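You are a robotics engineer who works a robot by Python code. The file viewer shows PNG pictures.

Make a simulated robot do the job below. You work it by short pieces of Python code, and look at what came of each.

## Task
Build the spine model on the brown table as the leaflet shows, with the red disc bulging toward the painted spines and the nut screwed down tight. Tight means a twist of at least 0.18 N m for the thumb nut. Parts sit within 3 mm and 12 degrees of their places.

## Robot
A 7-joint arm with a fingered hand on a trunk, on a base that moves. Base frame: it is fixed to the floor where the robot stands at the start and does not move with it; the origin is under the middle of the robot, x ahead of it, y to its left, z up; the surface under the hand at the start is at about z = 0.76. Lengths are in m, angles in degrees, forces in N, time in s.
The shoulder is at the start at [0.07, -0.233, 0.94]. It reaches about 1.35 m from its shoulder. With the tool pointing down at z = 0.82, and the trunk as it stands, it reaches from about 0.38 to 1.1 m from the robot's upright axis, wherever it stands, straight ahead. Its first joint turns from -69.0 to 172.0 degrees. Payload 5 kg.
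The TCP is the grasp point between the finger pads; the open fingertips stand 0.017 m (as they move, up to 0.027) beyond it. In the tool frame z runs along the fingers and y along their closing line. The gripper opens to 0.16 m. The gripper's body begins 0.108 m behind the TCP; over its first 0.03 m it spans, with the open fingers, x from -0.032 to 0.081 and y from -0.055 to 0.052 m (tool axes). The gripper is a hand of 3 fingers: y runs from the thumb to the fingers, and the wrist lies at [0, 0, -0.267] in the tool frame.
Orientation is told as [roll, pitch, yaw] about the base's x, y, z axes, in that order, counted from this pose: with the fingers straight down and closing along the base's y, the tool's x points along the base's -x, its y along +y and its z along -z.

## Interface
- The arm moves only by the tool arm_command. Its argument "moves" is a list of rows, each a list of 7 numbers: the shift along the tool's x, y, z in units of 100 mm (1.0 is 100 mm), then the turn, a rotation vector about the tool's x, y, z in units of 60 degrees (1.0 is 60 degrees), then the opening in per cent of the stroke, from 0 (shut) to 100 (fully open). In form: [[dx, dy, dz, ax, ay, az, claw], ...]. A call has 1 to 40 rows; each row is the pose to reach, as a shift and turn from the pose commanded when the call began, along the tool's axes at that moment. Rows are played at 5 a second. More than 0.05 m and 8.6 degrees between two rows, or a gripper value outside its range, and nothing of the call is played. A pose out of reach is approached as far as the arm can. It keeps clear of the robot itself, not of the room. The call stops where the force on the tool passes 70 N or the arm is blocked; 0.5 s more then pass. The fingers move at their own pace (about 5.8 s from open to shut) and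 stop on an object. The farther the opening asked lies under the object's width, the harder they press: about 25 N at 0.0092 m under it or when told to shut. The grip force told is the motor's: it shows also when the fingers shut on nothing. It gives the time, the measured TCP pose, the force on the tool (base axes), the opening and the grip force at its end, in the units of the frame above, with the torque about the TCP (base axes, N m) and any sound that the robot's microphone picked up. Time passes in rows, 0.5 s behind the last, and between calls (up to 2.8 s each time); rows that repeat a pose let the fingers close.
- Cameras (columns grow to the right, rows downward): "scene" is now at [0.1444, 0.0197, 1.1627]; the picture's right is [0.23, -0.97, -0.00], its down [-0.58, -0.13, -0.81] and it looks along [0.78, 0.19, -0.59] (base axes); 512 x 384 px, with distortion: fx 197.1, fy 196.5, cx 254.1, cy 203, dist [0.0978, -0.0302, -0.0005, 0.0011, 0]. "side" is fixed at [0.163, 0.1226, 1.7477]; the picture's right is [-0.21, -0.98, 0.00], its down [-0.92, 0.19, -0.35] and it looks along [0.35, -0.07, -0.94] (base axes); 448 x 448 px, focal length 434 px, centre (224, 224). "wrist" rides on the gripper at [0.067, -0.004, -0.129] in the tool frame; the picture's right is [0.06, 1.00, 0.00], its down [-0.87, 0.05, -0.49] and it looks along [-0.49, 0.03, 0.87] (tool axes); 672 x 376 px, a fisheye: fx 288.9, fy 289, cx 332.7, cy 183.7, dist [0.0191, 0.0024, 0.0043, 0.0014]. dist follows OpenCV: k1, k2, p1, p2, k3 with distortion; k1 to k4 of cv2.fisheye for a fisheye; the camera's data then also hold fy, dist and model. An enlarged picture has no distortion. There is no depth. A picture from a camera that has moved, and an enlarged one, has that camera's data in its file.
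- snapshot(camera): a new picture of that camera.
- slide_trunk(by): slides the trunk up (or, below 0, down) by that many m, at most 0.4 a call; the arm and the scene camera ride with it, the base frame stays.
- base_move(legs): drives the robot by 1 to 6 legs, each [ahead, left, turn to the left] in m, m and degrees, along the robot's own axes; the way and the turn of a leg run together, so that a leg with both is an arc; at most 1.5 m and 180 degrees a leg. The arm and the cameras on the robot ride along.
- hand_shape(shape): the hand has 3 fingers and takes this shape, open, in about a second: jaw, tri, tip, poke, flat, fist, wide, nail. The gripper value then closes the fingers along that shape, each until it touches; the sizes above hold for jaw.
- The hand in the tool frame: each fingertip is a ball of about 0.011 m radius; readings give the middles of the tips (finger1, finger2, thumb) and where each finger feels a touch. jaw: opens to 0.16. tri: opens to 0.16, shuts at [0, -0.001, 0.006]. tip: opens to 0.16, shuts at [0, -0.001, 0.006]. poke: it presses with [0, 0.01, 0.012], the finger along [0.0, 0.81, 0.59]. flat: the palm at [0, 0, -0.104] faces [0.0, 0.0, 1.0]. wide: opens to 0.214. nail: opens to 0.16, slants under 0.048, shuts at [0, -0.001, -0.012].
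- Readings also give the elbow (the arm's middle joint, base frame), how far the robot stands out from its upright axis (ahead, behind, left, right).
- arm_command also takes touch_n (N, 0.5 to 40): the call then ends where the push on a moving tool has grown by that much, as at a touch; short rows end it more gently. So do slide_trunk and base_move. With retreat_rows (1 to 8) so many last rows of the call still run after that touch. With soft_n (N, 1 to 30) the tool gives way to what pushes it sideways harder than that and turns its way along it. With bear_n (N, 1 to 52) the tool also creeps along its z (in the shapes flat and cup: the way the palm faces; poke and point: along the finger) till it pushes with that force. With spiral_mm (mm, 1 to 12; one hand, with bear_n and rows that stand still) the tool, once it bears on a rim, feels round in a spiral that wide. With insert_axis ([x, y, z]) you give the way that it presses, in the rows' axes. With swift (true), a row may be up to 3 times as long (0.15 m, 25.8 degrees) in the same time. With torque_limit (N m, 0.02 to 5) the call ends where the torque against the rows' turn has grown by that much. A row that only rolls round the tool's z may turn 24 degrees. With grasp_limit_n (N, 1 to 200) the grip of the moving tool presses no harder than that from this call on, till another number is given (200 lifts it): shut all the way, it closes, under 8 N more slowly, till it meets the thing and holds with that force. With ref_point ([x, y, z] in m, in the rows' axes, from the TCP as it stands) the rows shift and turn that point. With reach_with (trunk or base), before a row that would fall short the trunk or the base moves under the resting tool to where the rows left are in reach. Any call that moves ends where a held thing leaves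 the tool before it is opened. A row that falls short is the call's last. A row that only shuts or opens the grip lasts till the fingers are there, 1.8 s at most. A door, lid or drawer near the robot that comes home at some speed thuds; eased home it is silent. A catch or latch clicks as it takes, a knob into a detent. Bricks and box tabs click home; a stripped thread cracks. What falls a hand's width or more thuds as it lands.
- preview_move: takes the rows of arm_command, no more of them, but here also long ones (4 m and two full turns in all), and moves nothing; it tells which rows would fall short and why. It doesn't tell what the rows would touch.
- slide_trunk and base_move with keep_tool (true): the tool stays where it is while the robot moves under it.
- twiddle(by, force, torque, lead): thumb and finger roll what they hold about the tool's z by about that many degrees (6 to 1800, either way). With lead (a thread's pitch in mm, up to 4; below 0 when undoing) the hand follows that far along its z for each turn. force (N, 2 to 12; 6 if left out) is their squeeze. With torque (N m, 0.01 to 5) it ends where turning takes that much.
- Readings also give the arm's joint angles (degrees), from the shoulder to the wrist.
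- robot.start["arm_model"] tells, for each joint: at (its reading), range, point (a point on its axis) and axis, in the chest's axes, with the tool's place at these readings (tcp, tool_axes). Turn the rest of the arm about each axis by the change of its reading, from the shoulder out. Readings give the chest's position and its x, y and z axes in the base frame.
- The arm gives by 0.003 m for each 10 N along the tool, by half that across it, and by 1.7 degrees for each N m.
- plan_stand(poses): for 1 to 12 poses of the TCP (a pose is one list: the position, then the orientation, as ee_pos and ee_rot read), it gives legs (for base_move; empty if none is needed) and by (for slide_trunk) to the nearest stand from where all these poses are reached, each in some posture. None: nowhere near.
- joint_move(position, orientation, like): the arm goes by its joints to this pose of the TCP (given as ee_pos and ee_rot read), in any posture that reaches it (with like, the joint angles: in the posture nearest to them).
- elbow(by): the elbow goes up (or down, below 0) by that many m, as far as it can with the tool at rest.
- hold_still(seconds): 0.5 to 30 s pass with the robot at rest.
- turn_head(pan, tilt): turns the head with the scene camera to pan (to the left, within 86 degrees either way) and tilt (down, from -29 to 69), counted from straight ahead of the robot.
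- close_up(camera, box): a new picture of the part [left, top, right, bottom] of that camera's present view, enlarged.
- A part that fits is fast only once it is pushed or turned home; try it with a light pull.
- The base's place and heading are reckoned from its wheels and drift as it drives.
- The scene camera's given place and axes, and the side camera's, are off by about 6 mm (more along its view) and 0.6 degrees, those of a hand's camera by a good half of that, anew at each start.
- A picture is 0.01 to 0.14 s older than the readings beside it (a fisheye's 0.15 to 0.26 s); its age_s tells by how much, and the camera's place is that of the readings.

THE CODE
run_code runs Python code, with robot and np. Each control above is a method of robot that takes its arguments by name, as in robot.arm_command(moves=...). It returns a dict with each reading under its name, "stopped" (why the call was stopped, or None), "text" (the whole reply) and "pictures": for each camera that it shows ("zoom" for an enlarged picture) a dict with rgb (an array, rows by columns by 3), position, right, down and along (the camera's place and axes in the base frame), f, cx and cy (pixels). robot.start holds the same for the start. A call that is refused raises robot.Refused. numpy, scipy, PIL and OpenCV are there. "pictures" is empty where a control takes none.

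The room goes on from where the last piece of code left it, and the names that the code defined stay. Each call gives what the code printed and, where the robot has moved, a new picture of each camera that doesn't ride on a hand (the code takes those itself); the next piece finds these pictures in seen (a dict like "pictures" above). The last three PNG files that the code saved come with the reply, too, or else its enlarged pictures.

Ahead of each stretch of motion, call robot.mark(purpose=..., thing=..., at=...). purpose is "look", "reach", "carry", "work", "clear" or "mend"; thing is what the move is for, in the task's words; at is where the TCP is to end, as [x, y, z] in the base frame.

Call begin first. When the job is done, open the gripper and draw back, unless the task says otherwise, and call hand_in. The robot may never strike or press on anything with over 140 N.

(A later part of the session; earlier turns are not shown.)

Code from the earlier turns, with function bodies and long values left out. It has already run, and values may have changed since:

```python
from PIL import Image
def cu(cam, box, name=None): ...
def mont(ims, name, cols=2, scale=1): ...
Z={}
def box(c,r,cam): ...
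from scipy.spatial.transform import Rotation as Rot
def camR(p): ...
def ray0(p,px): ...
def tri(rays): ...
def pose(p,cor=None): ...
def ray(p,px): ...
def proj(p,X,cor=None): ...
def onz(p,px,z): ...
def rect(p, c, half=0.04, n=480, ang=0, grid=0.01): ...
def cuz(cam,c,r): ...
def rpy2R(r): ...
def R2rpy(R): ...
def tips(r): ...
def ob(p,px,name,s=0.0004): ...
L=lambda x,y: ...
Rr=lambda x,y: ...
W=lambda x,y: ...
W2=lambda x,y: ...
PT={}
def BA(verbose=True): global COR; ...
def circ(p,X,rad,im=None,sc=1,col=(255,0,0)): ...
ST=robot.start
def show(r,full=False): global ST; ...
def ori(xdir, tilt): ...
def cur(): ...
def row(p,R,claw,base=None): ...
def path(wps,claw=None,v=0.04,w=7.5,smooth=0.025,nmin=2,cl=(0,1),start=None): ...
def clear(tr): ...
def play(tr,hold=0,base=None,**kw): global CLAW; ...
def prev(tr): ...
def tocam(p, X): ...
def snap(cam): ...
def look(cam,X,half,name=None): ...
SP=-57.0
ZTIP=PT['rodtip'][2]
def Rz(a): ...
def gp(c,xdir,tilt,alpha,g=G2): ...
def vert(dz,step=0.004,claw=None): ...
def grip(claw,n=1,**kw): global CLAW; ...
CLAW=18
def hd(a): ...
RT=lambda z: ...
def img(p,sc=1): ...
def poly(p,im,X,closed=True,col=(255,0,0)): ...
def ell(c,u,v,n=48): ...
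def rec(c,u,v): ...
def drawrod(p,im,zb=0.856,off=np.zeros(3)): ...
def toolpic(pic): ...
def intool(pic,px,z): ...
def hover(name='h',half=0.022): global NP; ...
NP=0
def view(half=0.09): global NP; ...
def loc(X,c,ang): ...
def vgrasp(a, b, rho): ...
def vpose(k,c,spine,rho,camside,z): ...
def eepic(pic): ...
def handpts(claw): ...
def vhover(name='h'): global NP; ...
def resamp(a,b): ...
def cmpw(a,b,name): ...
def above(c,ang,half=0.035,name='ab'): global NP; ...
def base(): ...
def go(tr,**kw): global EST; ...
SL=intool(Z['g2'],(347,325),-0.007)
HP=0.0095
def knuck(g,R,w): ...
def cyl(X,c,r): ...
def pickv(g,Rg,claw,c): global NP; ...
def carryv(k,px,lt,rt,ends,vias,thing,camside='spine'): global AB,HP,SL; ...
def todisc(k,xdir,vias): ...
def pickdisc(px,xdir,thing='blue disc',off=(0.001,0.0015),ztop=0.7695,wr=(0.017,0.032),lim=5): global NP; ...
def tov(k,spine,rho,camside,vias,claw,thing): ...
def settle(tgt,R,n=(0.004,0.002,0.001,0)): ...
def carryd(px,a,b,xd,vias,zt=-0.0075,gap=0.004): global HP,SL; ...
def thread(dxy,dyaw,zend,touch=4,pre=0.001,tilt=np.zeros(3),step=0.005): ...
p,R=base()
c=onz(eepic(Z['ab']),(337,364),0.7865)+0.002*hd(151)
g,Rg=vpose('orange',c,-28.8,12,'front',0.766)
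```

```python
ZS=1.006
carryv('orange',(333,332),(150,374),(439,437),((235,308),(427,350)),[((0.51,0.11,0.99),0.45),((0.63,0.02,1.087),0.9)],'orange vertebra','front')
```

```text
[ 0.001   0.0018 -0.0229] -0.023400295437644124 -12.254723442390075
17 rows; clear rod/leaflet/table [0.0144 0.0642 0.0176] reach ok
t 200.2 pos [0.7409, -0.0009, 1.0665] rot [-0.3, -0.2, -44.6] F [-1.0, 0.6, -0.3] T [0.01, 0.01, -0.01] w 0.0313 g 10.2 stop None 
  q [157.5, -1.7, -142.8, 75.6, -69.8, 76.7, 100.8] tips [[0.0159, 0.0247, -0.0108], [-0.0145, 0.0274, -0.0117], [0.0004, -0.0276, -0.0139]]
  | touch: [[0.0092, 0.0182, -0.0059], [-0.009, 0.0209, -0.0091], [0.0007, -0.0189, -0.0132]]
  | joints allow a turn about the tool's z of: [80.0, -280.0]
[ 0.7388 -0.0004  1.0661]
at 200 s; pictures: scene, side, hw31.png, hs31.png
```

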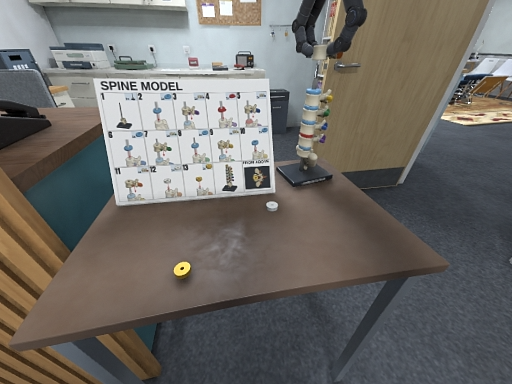

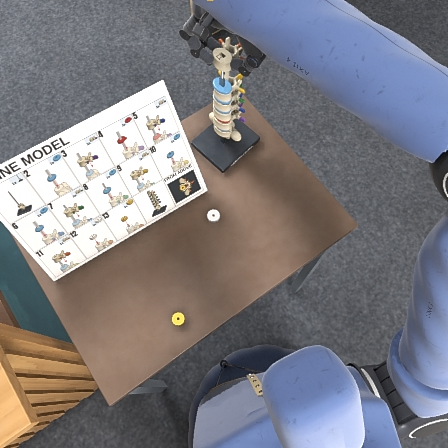

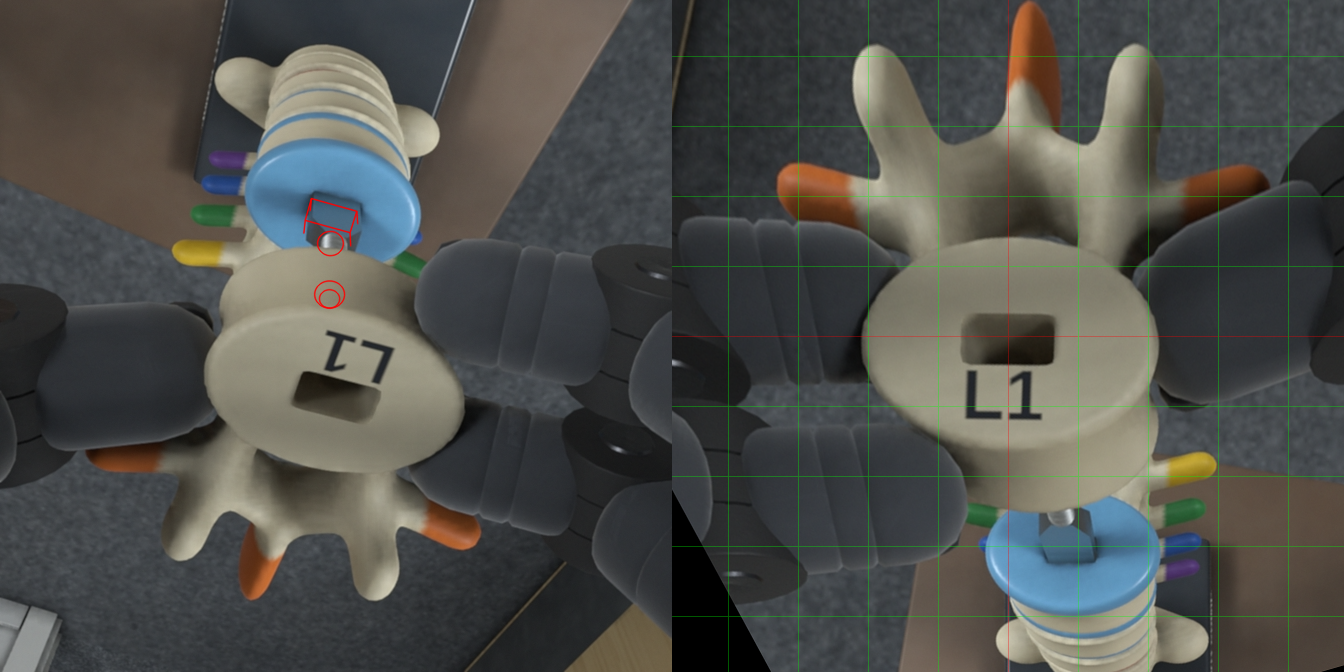

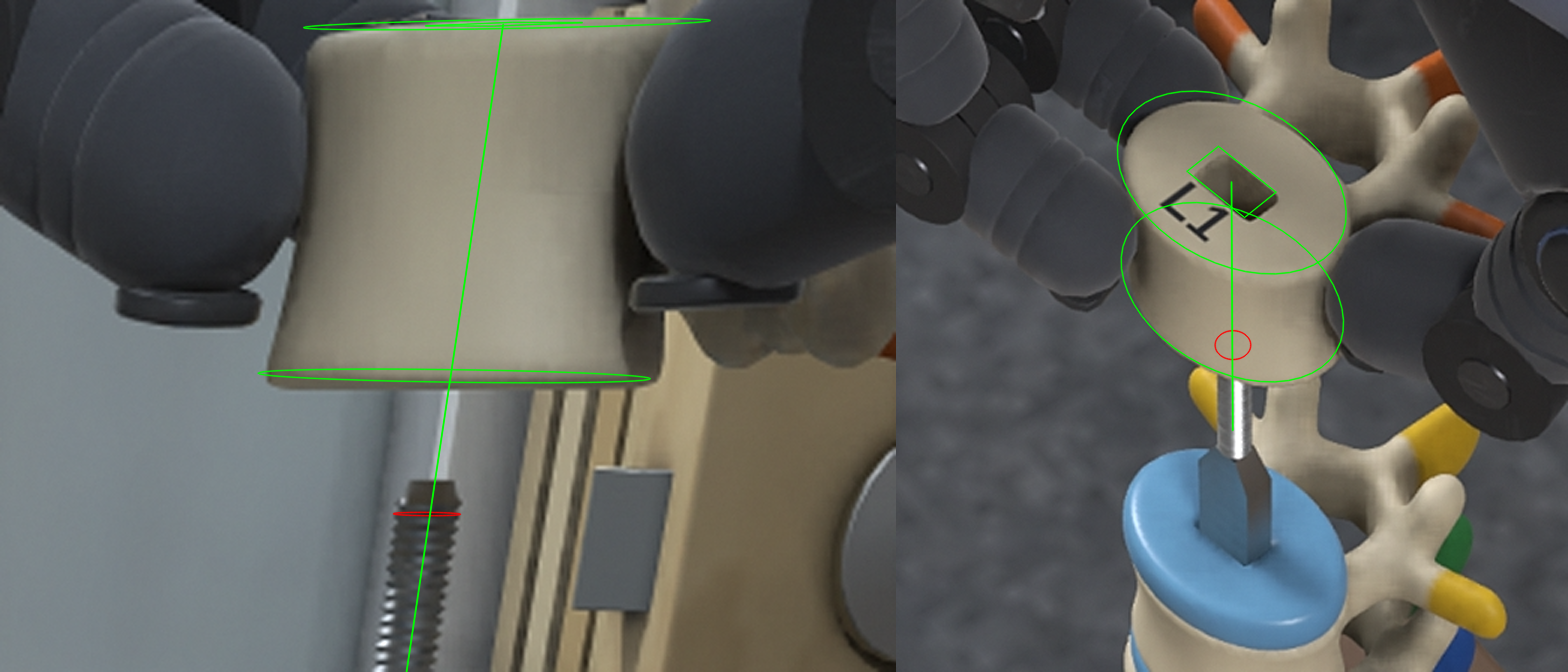

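```python
thread(-0.0008*hd(33)-0.0012*hd(303),0.3,1.011,touch=4,tilt=1.7*hd(25),step=0.004)
if abs(ST['ee_pos'][2]-1.011)<0.004:
    robot.mark(purpose='clear',thing='orange vertebra',at=list(cur()[0]+[0,0,0.07]))
    grip(29,1)
    a=look('scene',RT(1.02),0.055);b=look('side',PT['white'],0.04);c_=look('wrist',RT(1.033),0.035)
    mont([img(a,1.5),rect(b,PT['white'],0.036,576,0),img(c_)],'c17.png',cols=2)
else: vhover()
```

```text
t 202.8 pos [0.7379, -0.0001, 1.0377] rot [0.7, 1.2, -44.6] F [0.6, -1.5, -0.7] T [-0.02, 0.0, 0.01] w 0.0307 g 10.2 stop stopped in row 11: the force on the tool changed by as much as was asked; the commanded pose now lies on the row's line, as far along as the tool got 
  q [155.0, 2.8, -136.6, 79.1, -70.2, 71.0, 105.1] tips [[0.0159, 0.0247, -0.0108], [-0.0145, 0.0274, -0.0117], [0.0004, -0.0276, -0.0139]]
  | touch: [[0.0086, 0.0176, -0.0085], [-0.0084, 0.0203, -0.0062], [0.0009, -0.0188, -0.0125]]
  | joints allow a turn about the tool's z of: [70.0, -290.0]
  | stopped in row 11: the force on the tool changed by as much as was asked; the commanded pose now lies on the row's line, as far along as the tool got
at 203 s; pictures: scene, side, hw32.png, hs32.png
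```

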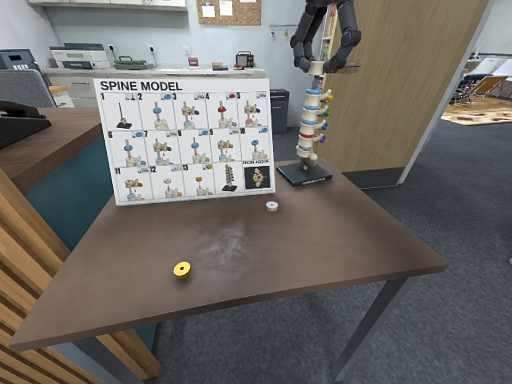

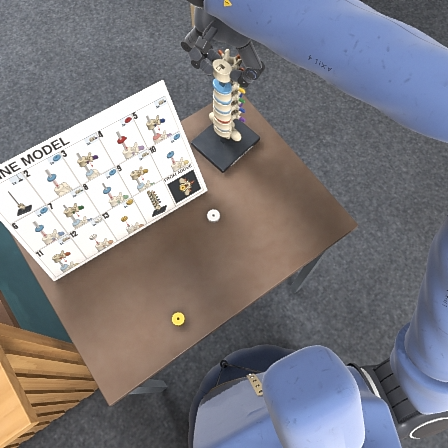

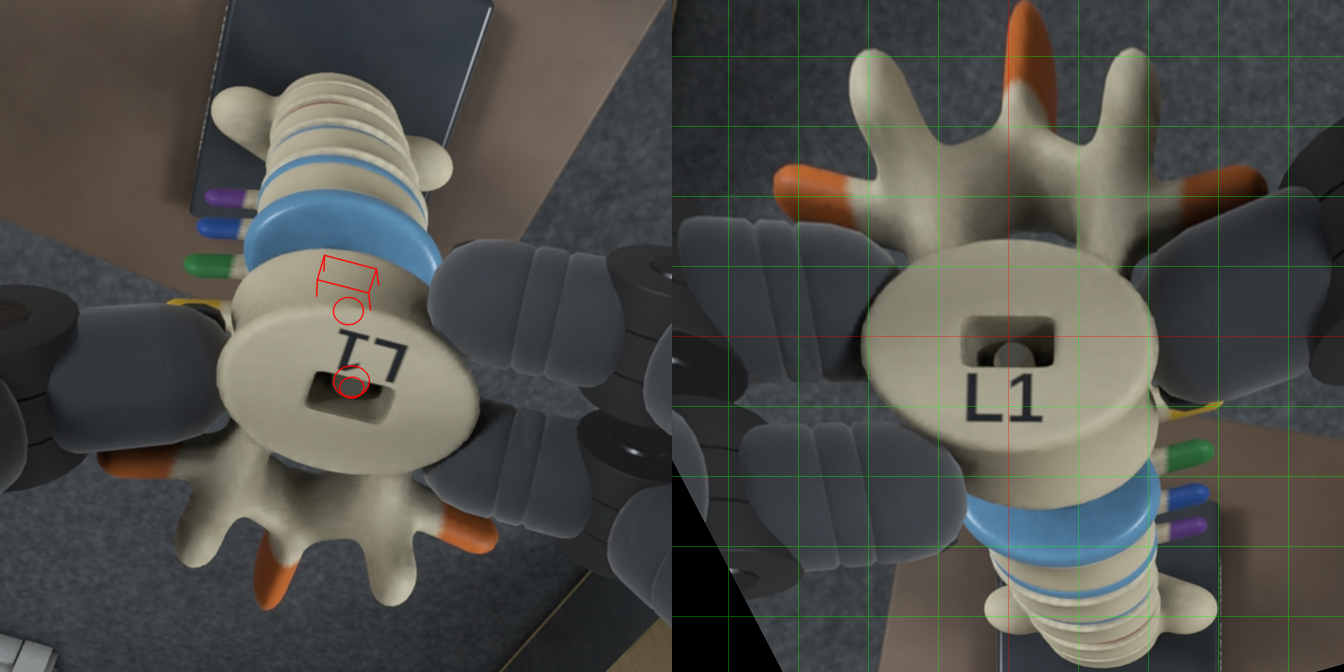

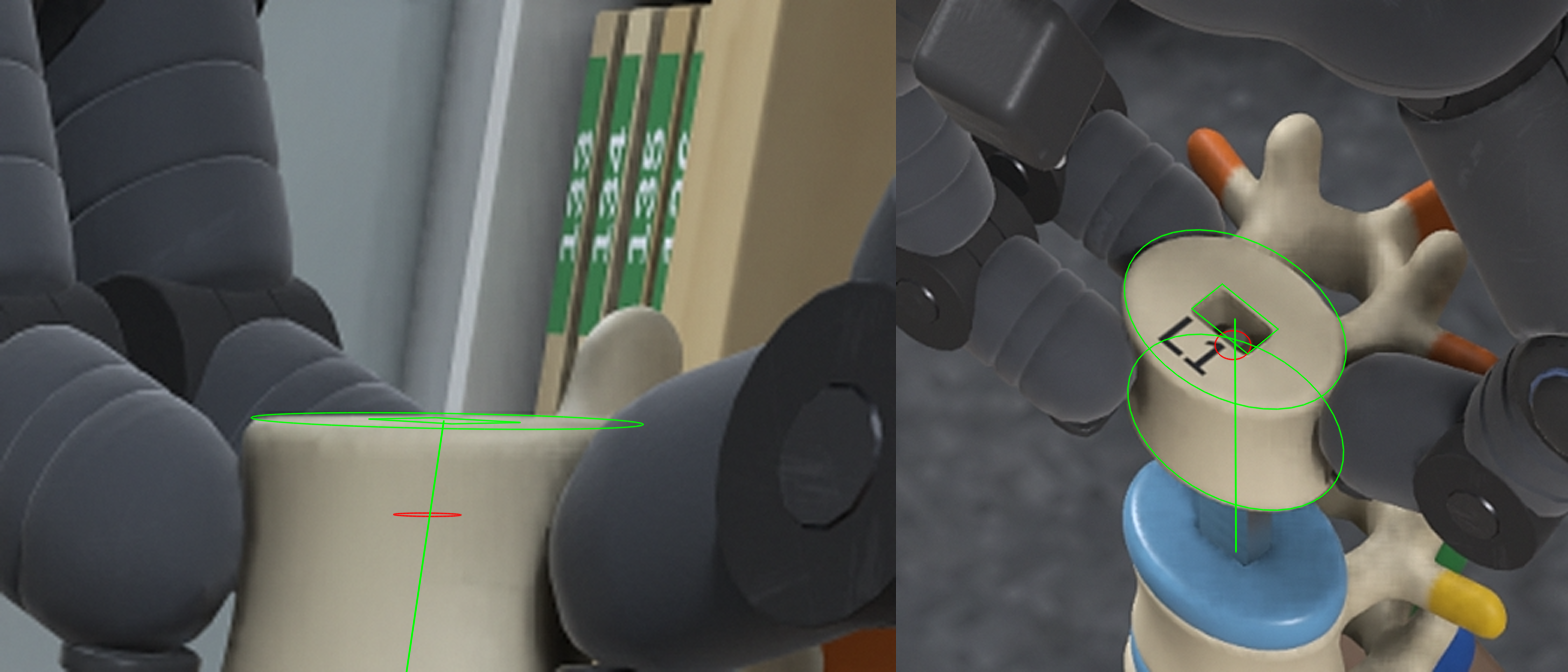

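```python
thread(0.0004*hd(295),0,1.011,touch=7,step=0.004)
if abs(ST['ee_pos'][2]-1.011)<0.004:
    robot.mark(purpose='clear',thing='orange vertebra',at=list(cur()[0]+[0,0,0.07]))
    grip(29,1)
    a=look('scene',RT(1.02),0.055,'top1');b=look('side',PT['white'],0.04);c_=look('wrist',RT(1.033),0.035)
    mont([img(a,1.5),rect(b,PT['white'],0.036,576,0),img(c_)],'c17.png',cols=2)
else: vhover()
```

```text
t 204.8 pos [0.7383, -0.0004, 1.0245] rot [0.5, 1.2, -44.4] F [1.4, 0.3, -1.0] T [-0.03, -0.02, 0.02] w 0.0304 g 10.2 stop stopped in row 7: the force on the tool changed by as much as was asked; the commanded pose now lies on the row's line, as far along as the tool got 
  q [154.0, 4.1, -134.9, 80.4, -70.2, 68.9, 106.6] tips [[0.0151, 0.0241, -0.0109], [-0.0151, 0.0265, -0.0117], [-0.0003, -0.0286, -0.0125]]
  | touch: [[0.0096, 0.0179, -0.0057], [-0.0091, 0.0202, -0.0053], [0.0008, -0.0194, -0.0127]]
  | joints allow a turn about the tool's z of: [70.0, -290.0]
  | stopped in row 7: the force on the tool changed by as much as was asked; the commanded pose now lies on the row's line, as far along as the tool got
at 205 s; pictures: scene, side, hw33.png, hs33.png
```

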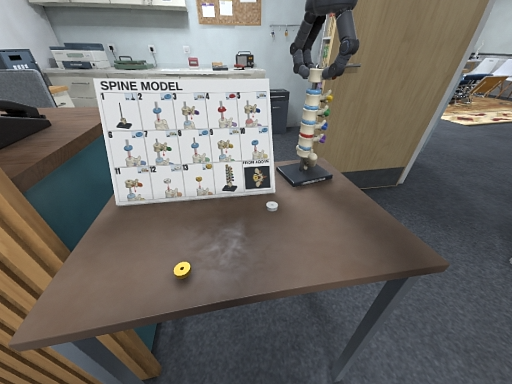

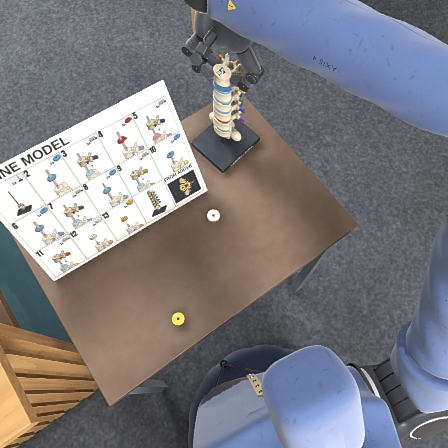

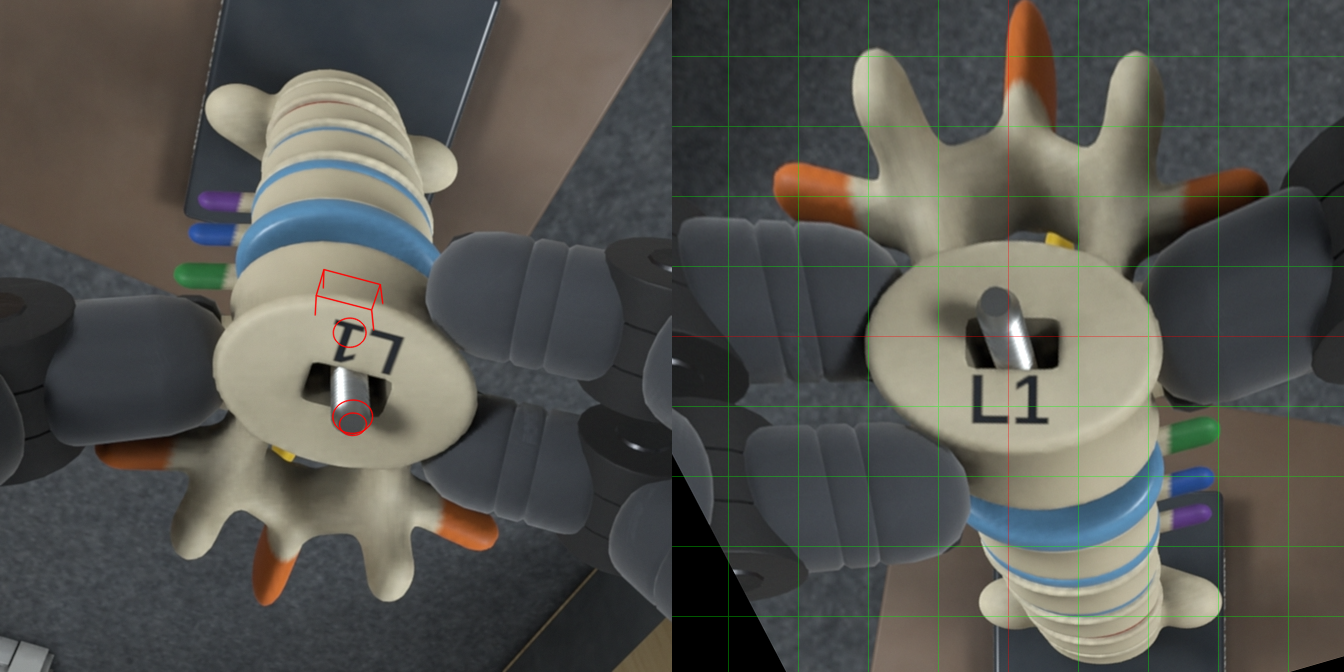

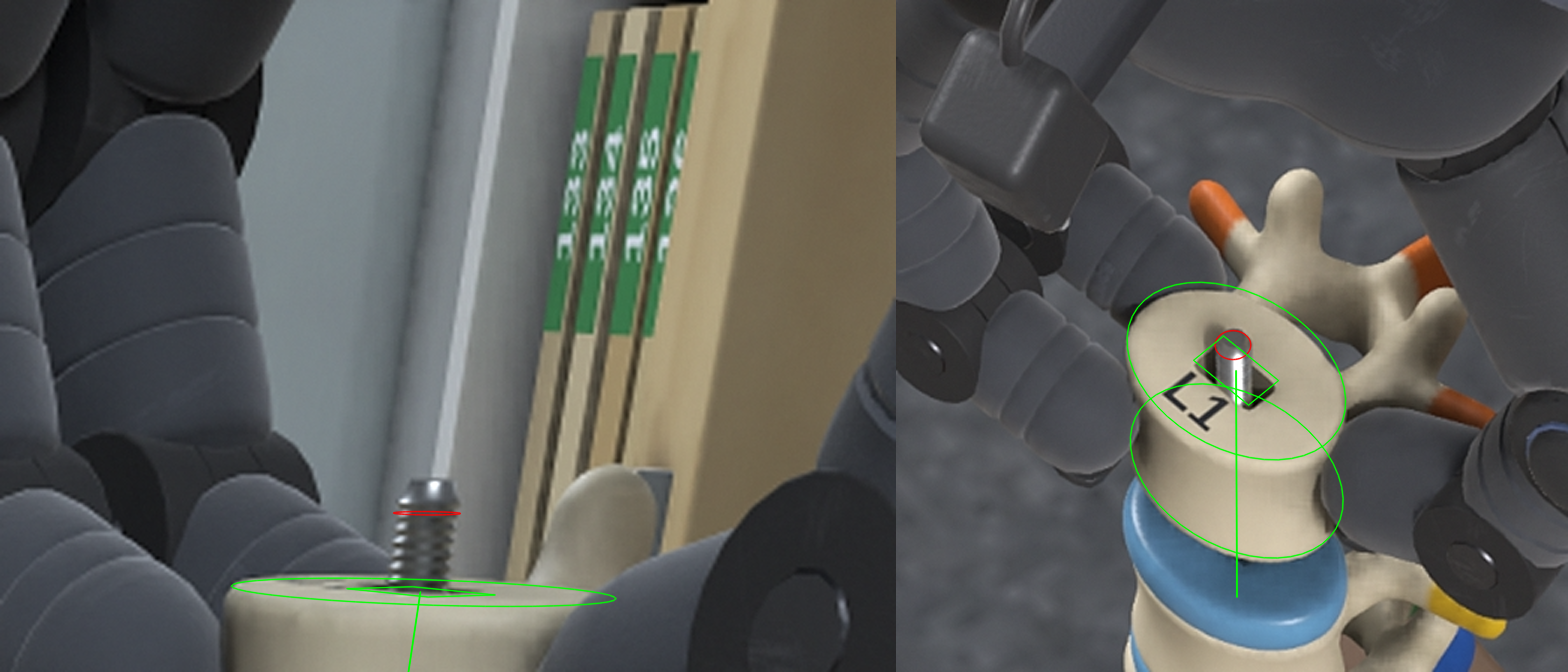

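```python
thread(0.0008*hd(30),0,1.011,touch=7,step=0.003)
if abs(ST['ee_pos'][2]-1.011)<0.005:
    robot.mark(purpose='clear',thing='orange vertebra',at=list(cur()[0]+[0,0,0.07]))
    grip(29,1)
    a=look('scene',RT(1.02),0.055,'top1');b=look('side',PT['white'],0.04);c_=look('wrist',RT(1.033),0.035)
    mont([img(a,1.5),rect(b,PT['white'],0.036,576,0),img(c_)],'c17.png',cols=2)
else: vhover()
```

```text
t 206.4 pos [0.7387, 0.0013, 1.0124] rot [0.5, 1.2, -44.4] F [2.4, -0.4, 0.6] T [0.0, -0.03, 0.01] w 0.0304 g 10.3 stop None 
  q [153.1, 5.1, -133.4, 81.7, -69.9, 66.9, 108.1] tips [[0.0151, 0.0241, -0.0109], [-0.0151, 0.0265, -0.0117], [-0.0003, -0.0286, -0.0125]]
  | touch: [[0.0089, 0.0177, -0.0062], [-0.008, 0.0193, -0.0049], [0.0007, -0.0193, -0.0129]]
  | joints allow a turn about the tool's z of: [70.0, -300.0]
t 207.4 pos [0.7386, 0.0012, 1.0127] rot [0.5, 1.2, -44.4] F [0.2, -0.5, 0.6] T [0.01, 0.01, 0.0] w 0.0473 g 0.0 stop None 
  q [153.1, 5.1, -133.4, 81.7, -70.0, 66.9, 108.1] tips [[0.0149, 0.0325, -0.0116], [-0.0155, 0.0335, -0.0115], [-0.0001, -0.035, -0.0126]]
  | mean force: [0.77, -0.83, 0.14]
  | joints allow a turn about the tool's z of: [70.0, -300.0]
at 207 s; pictures: scene, side, c17.png
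```

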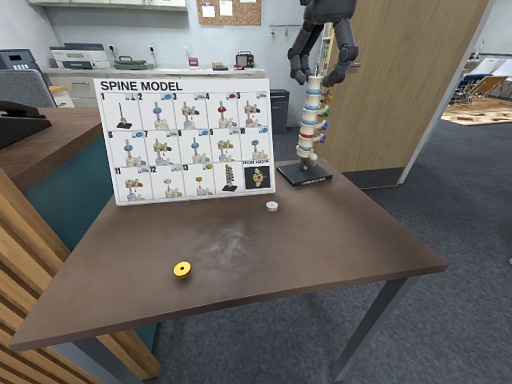

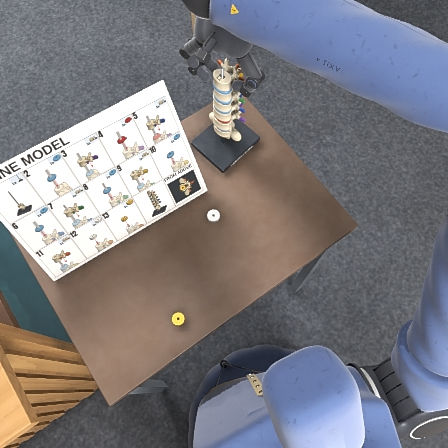

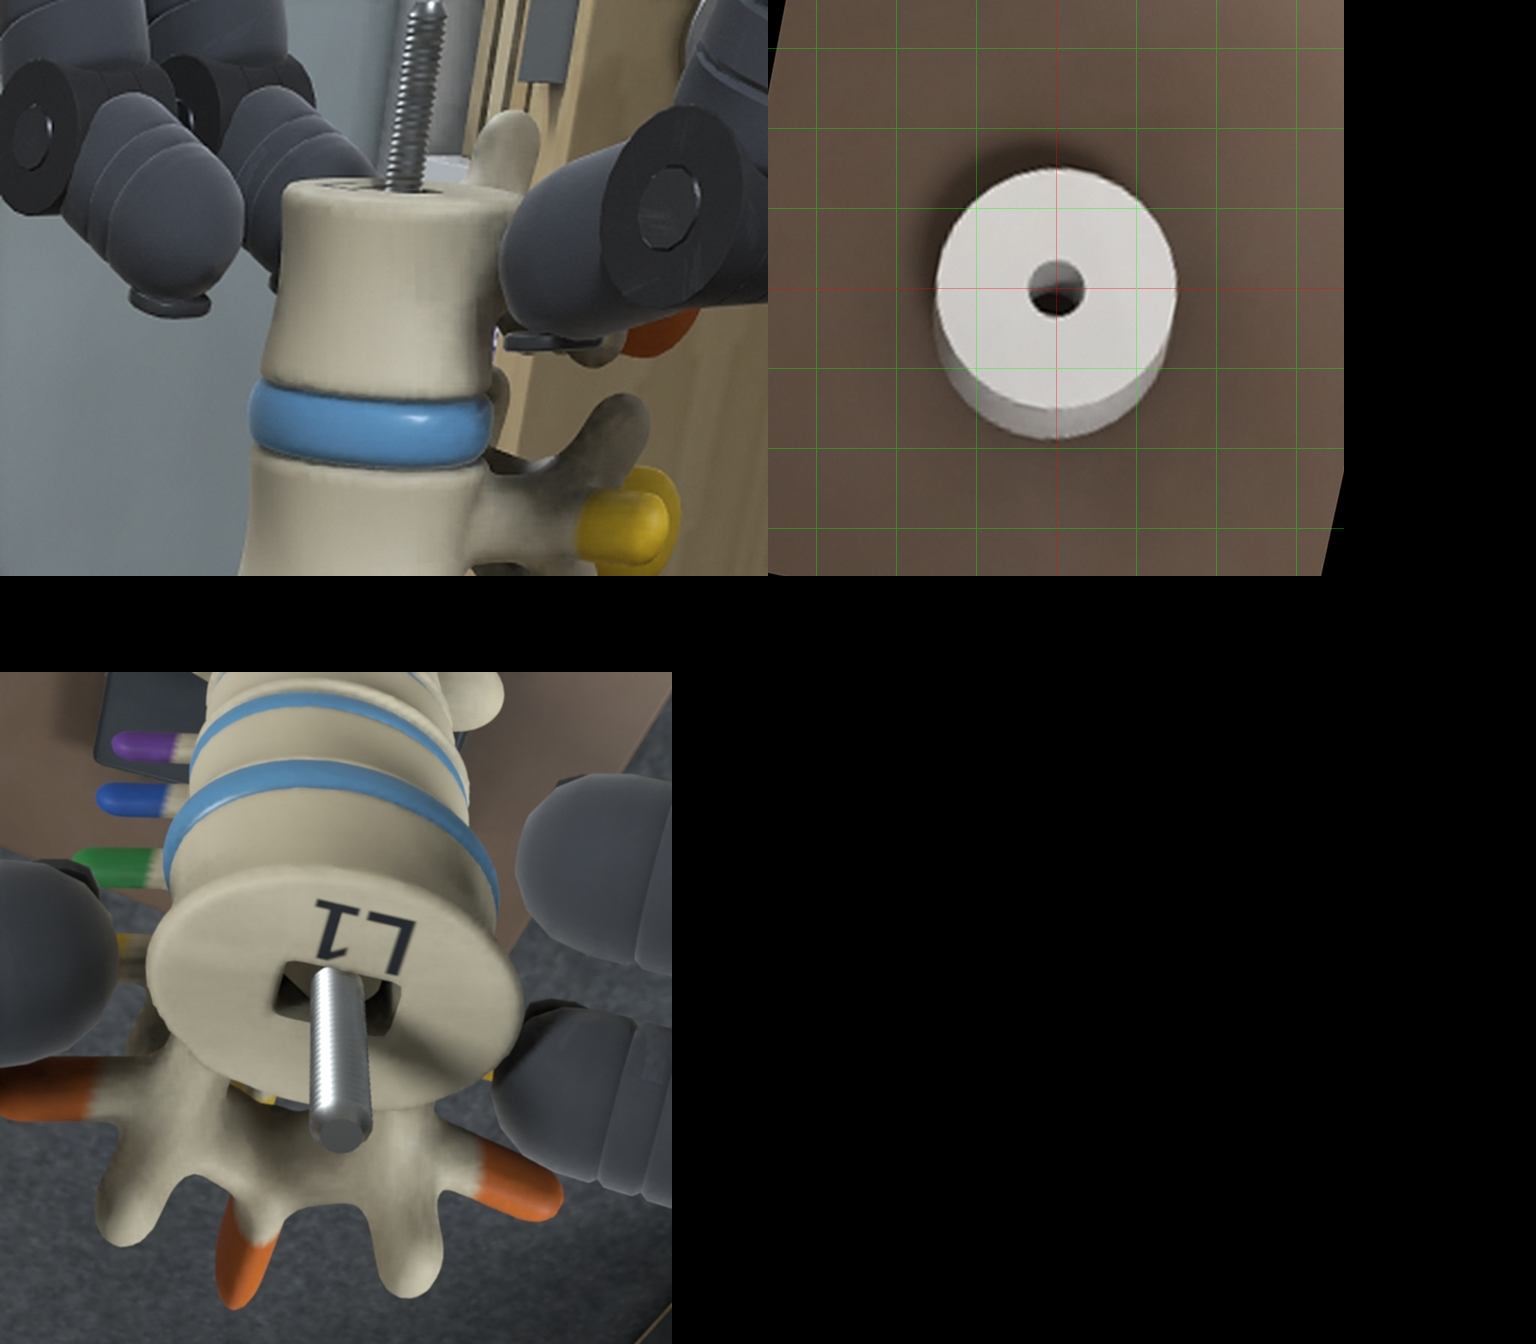

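```python
Rg=ori(213,0);g=np.r_[PT['white'][:2],0.815]+Rg@[0.001,0.0015,0]
p,R=base()
tr=path([(p+[0,0,0.03],R),(p+[-0.002,0,0.072],R),((0.64,0.0,1.08),ori(175,0)),(g+[0.005,-0.005,0.06],ori(210,0)),(g,Rg)],claw=25,v=0.038,w=8,smooth=0.012,start=base(),cl=(0.5,0.9))
if prev(tr) and clear(tr).min()>0.003:
    robot.mark(purpose='reach',thing='white spacer',at=[g[0],g[1],0.761])
    go(tr);print(g);above(PT['white'],213,0.0336)
```

```text
17 rows; clear rod/leaflet/table [0.0174 0.0584 0.055 ] reach ok
t 211.2 pos [0.5446, 0.0661, 0.8164] rot [0.0, 0.3, 33.1] F [0.2, 0.3, 0.1] T [-0.03, 0.01, 0.0] w 0.0411 g 0.1 stop None 
  q [147.3, 13.9, -114.9, 118.2, -53.9, 44.4, 73.3] tips [[0.0143, 0.0309, -0.0119], [-0.0148, 0.0312, -0.0121], [-0.0004, -0.0317, -0.0127]]
  | joints allow a turn about the tool's z of: [100.0, -260.0]
[0.5465 0.065  0.815 ]
at 211 s; pictures: scene, side, ab34.png
```

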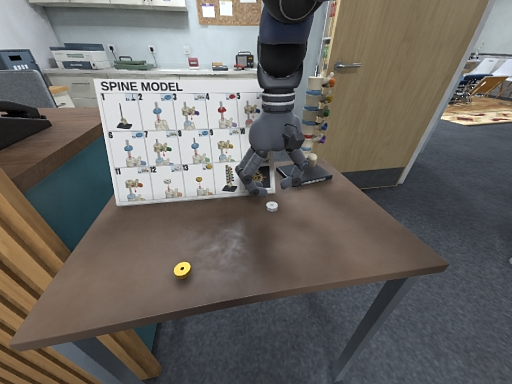

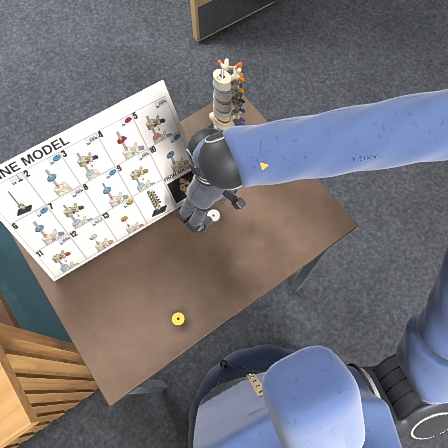

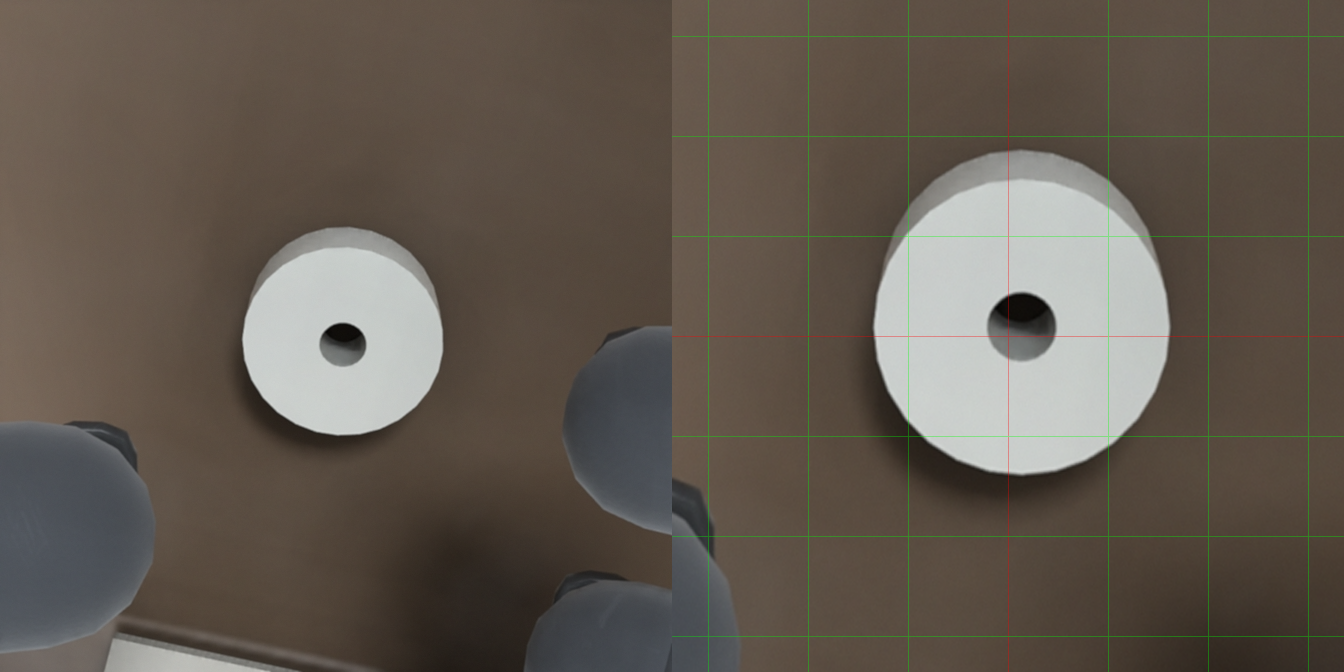

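```python
ZS=1.0325
pickdisc((343,345),213,thing='white spacer',off=(0.001,-0.001),ztop=0.770,lim=6)
```

```text
target [0.5469 0.064  0.77  ]
t 212.7 pos [0.547, 0.0633, 0.7623] rot [0.1, 0.2, 33.1] F [-0.1, -0.2, 0.3] T [-0.02, -0.02, -0.01] w 0.0411 g 0.1 stop None 
  q [143.6, 13.4, -116.0, 120.8, -52.2, 38.8, 75.3] tips [[0.0143, 0.0309, -0.0119], [-0.0148, 0.0312, -0.0121], [-0.0004, -0.0317, -0.0127]]
  | joints allow a turn about the tool's z of: [100.0, -260.0]
t 213.6 pos [0.5471, 0.0641, 0.7594] rot [0.1, 0.2, 33.1] F [0.0, -0.5, 0.0] T [0.02, 0.01, 0.02] w 0.0411 g 0.1 stop None 
  q [143.5, 13.4, -116.1, 120.9, -52.2, 38.6, 75.4] tips [[0.0143, 0.0309, -0.0119], [-0.0148, 0.0312, -0.0121], [-0.0004, -0.0317, -0.0127]]
  | mean force: [0.03, -0.25, 0.08]
  | joints allow a turn about the tool's z of: [100.0, -260.0]
t 215.8 pos [0.5471, 0.0642, 0.7591] rot [0.1, 0.2, 33.1] F [0.9, -0.7, 3.7] T [-0.01, 0.03, -0.03] w 0.0178 g 6.4 stop None 
  q [143.4, 13.4, -116.0, 120.9, -52.2, 38.5, 75.4] tips [[0.0157, 0.016, -0.0124], [-0.0149, 0.0197, -0.0118], [-0.0002, -0.0235, -0.0128]]
  | mean force: [0.16, -0.32, 2.81]
  | touch: [[0.0086, 0.0094, -0.0041], [-0.0087, 0.0131, -0.0038], [0.0001, -0.0137, -0.0097]]
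  | joints allow a turn about the tool's z of: [100.0, -260.0]
t 217.1 pos [0.5459, 0.0648, 0.7926] rot [0.1, 0.2, 33.1] F [0.3, -0.2, -0.2] T [-0.01, -0.01, 0.01] w 0.0174 g 6.5 stop None 
  q [145.3, 14.0, -114.9, 119.4, -53.8, 41.8, 74.0] tips [[0.0142, 0.0164, -0.011], [-0.0149, 0.0197, -0.0118], [-0.0002, -0.0235, -0.0128]]
  | touch: [[0.0092, 0.0095, -0.0038], [-0.0094, 0.0133, -0.0045], [0.0004, -0.0142, -0.0101]]
  | joints allow a turn about the tool's z of: [100.0, -260.0]
at 217 s; pictures: scene, side, g35.png
```

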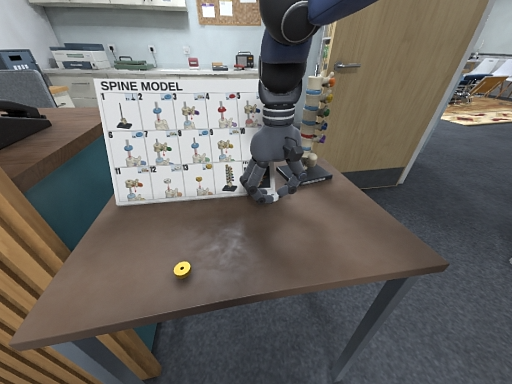

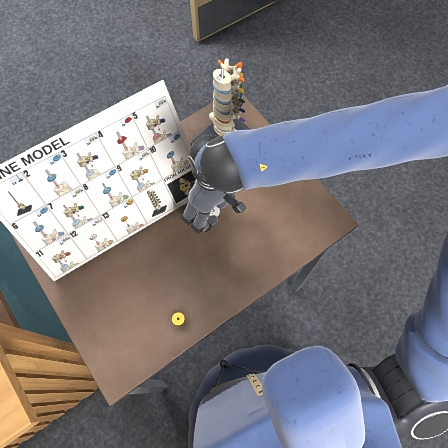

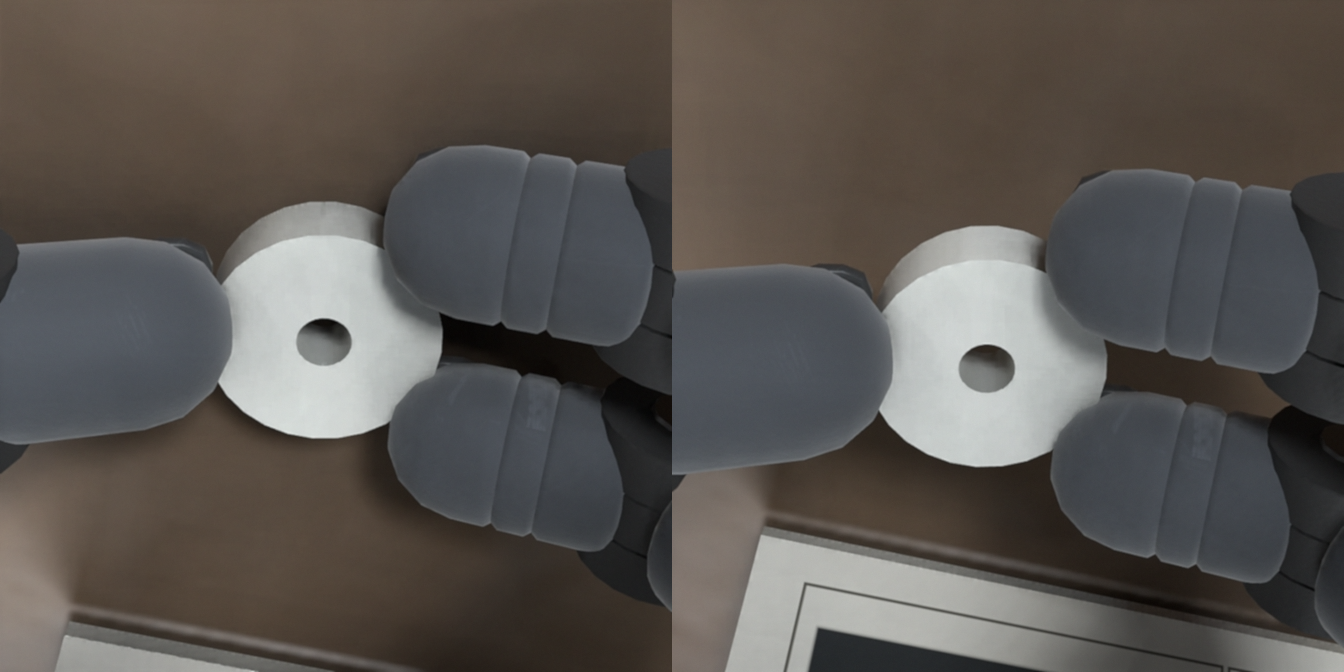

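```python
def rhover(rad,name='h'):
    global NP;NP+=1
    p,R=cur();c=p+R@SL
    a=look('wrist',RT(1.045),0.04,name+'w');b=look('scene',RT(ZTIP),0.032,name+'s');s_=look('side',RT(ZTIP),0.05,name+'d')
    ims=[]
    for q,sc in((eepic(a),1),(b,1.75),(s_,1.5)):
        im=img(q,sc)
        poly(q,im,ell(RT(ZTIP-0.002),hd(0)*0.003,hd(90)*0.003));poly(q,im,ell(RT(1.0315),hd(SP)*0.015,hd(SP+90)*0.0215))
        poly(q,im,[c,c-[0,0,0.04]],col=(0,255,0))
        for dz in(0,HP): poly(q,im,ell(c-[0,0,dz],hd(0)*rad,hd(90)*rad),col=(0,255,0))
        ims.append(im)
    Image.fromarray(np.concatenate(ims[:2],1)).save(f'r{NP}.png');Image.fromarray(ims[2]).save(f'rd{NP}.png')
    print('ee offset',c-RT(0))
SL=intool(Z['g2'],(315,369),-0.010);HP=0.010;print(SL)
Rv=ori(213,0);tgt=RT(ZTIP+HP+0.0045)-Rv@SL
p,R=base()
tr=path([(p+[0,-0.005,0.06],R),((0.62,0.01,1.085),Rv),(tgt+[0,0,0.028],Rv),(tgt+[0,0,0.009],Rv)],v=0.034,smooth=0.016,start=base())+settle(tgt,Rv)
if prev(tr) and clear(tr).min()>0.004:
    go(tr);print(tgt);rhover(0.015)
```

```text
[-0.0028 -0.0003 -0.01  ]
19 rows; clear rod/leaflet/table [0.0089 0.0621 0.0437] reach ok
t 221.2 pos [0.7366, -0.0015, 1.0585] rot [0.1, -0.3, 33.2] F [0.1, -0.3, -1.0] T [-0.03, -0.05, 0.03] w 0.0173 g 6.1 stop None 
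  q [157.3, 0.3, -140.5, 77.8, -68.4, 74.3, 26.4] tips [[0.0148, 0.0155, -0.0119], [-0.015, 0.019, -0.0111], [-0.0002, -0.0235, -0.0128]]
  | touch: [[0.0092, 0.0085, -0.0037], [-0.0098, 0.0116, -0.0037], [-0.0002, -0.0143, -0.0095]]
  | joints allow a turn about the tool's z of: [150.0, -210.0]
[0.7368 0.0003 1.0599]
ee offset [-0.0002 -0.0018  1.0685]
at 221 s; pictures: scene, side, r36.png, rd36.png
```

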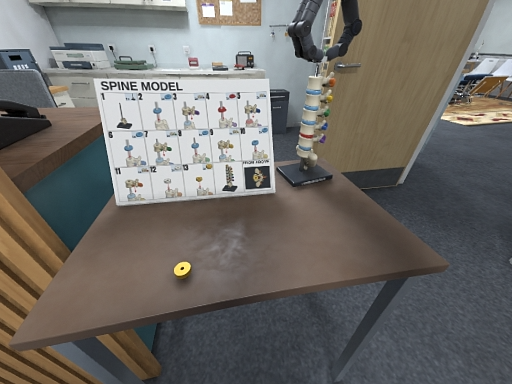

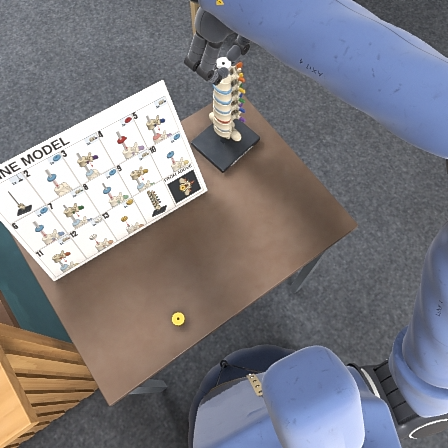

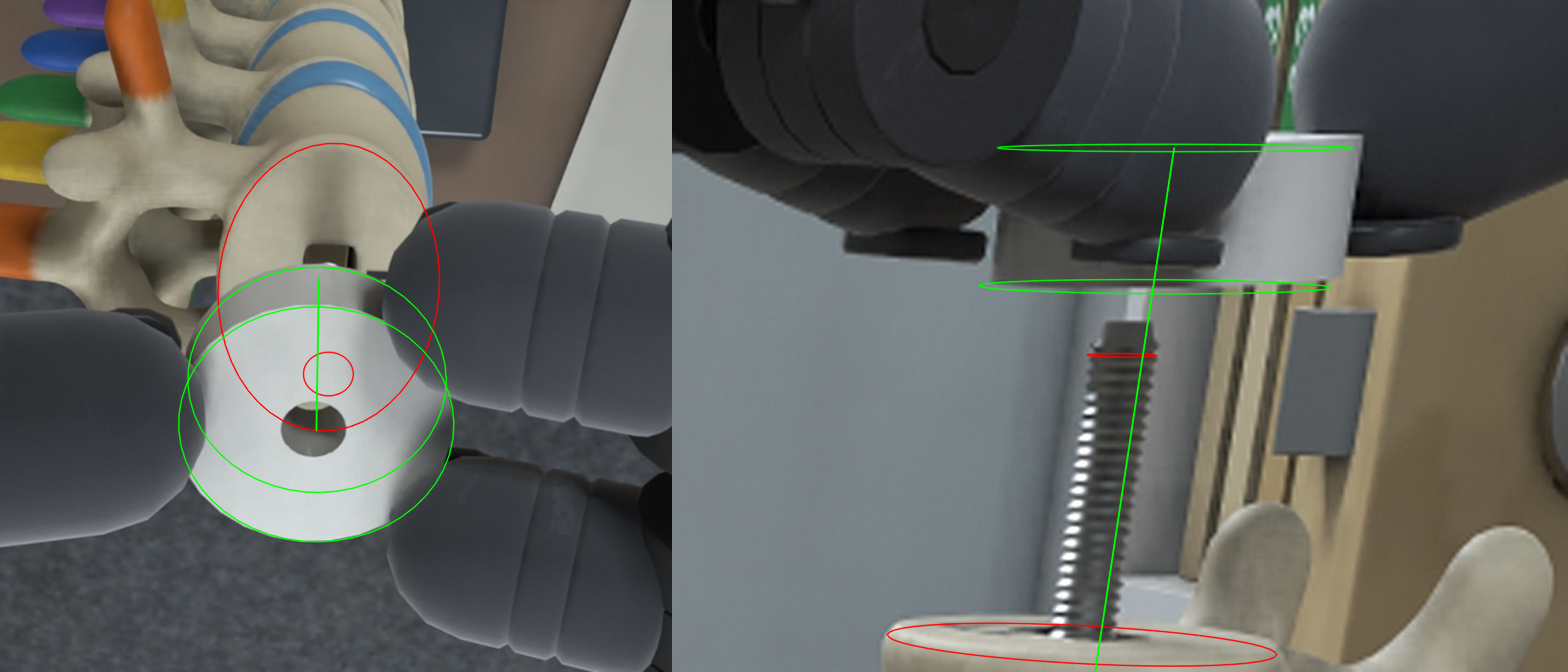

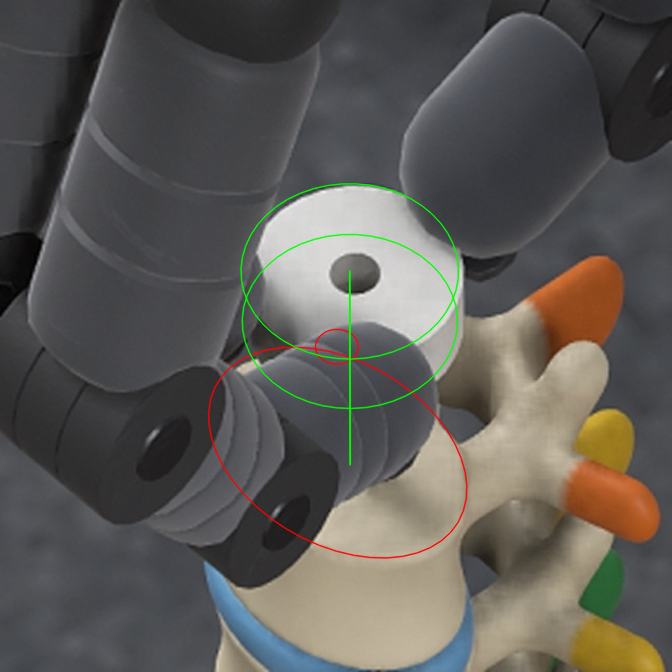

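```python
def nudge(d,tilt=np.zeros(3),**kw):
    p,R=base();c=p+R@SL;R2=Rot.from_rotvec(np.radians(tilt)).as_matrix()@R;q=c+np.array(d)-R2@SL
    return go([(q-[0,0,d[2]*0.5],R2,CLAW),(q,R2,CLAW)],**kw)
nudge([0.0008,0.0023,-0.0015]);rhover(0.015)
```

```text
t 221.9 pos [0.7373, -0.001, 1.0567] rot [0.0, -0.3, 33.0] F [-0.6, -0.3, -0.1] T [-0.04, 0.01, 0.0] w 0.0174 g 6.4 stop None 
  q [157.1, 0.3, -140.3, 77.7, -68.4, 74.2, 26.5] tips [[0.0148, 0.0155, -0.0119], [-0.015, 0.019, -0.0111], [-0.0007, -0.0246, -0.0133]]
  | touch: [[0.0098, 0.0089, -0.0024], [-0.009, 0.0121, -0.0035], [-0.0007, -0.0148, -0.0086]]
  | joints allow a turn about the tool's z of: [150.0, -210.0]
ee offset [ 0.0004 -0.0013  1.0667]
at 222 s; pictures: scene, side, r37.png, rd37.png
```

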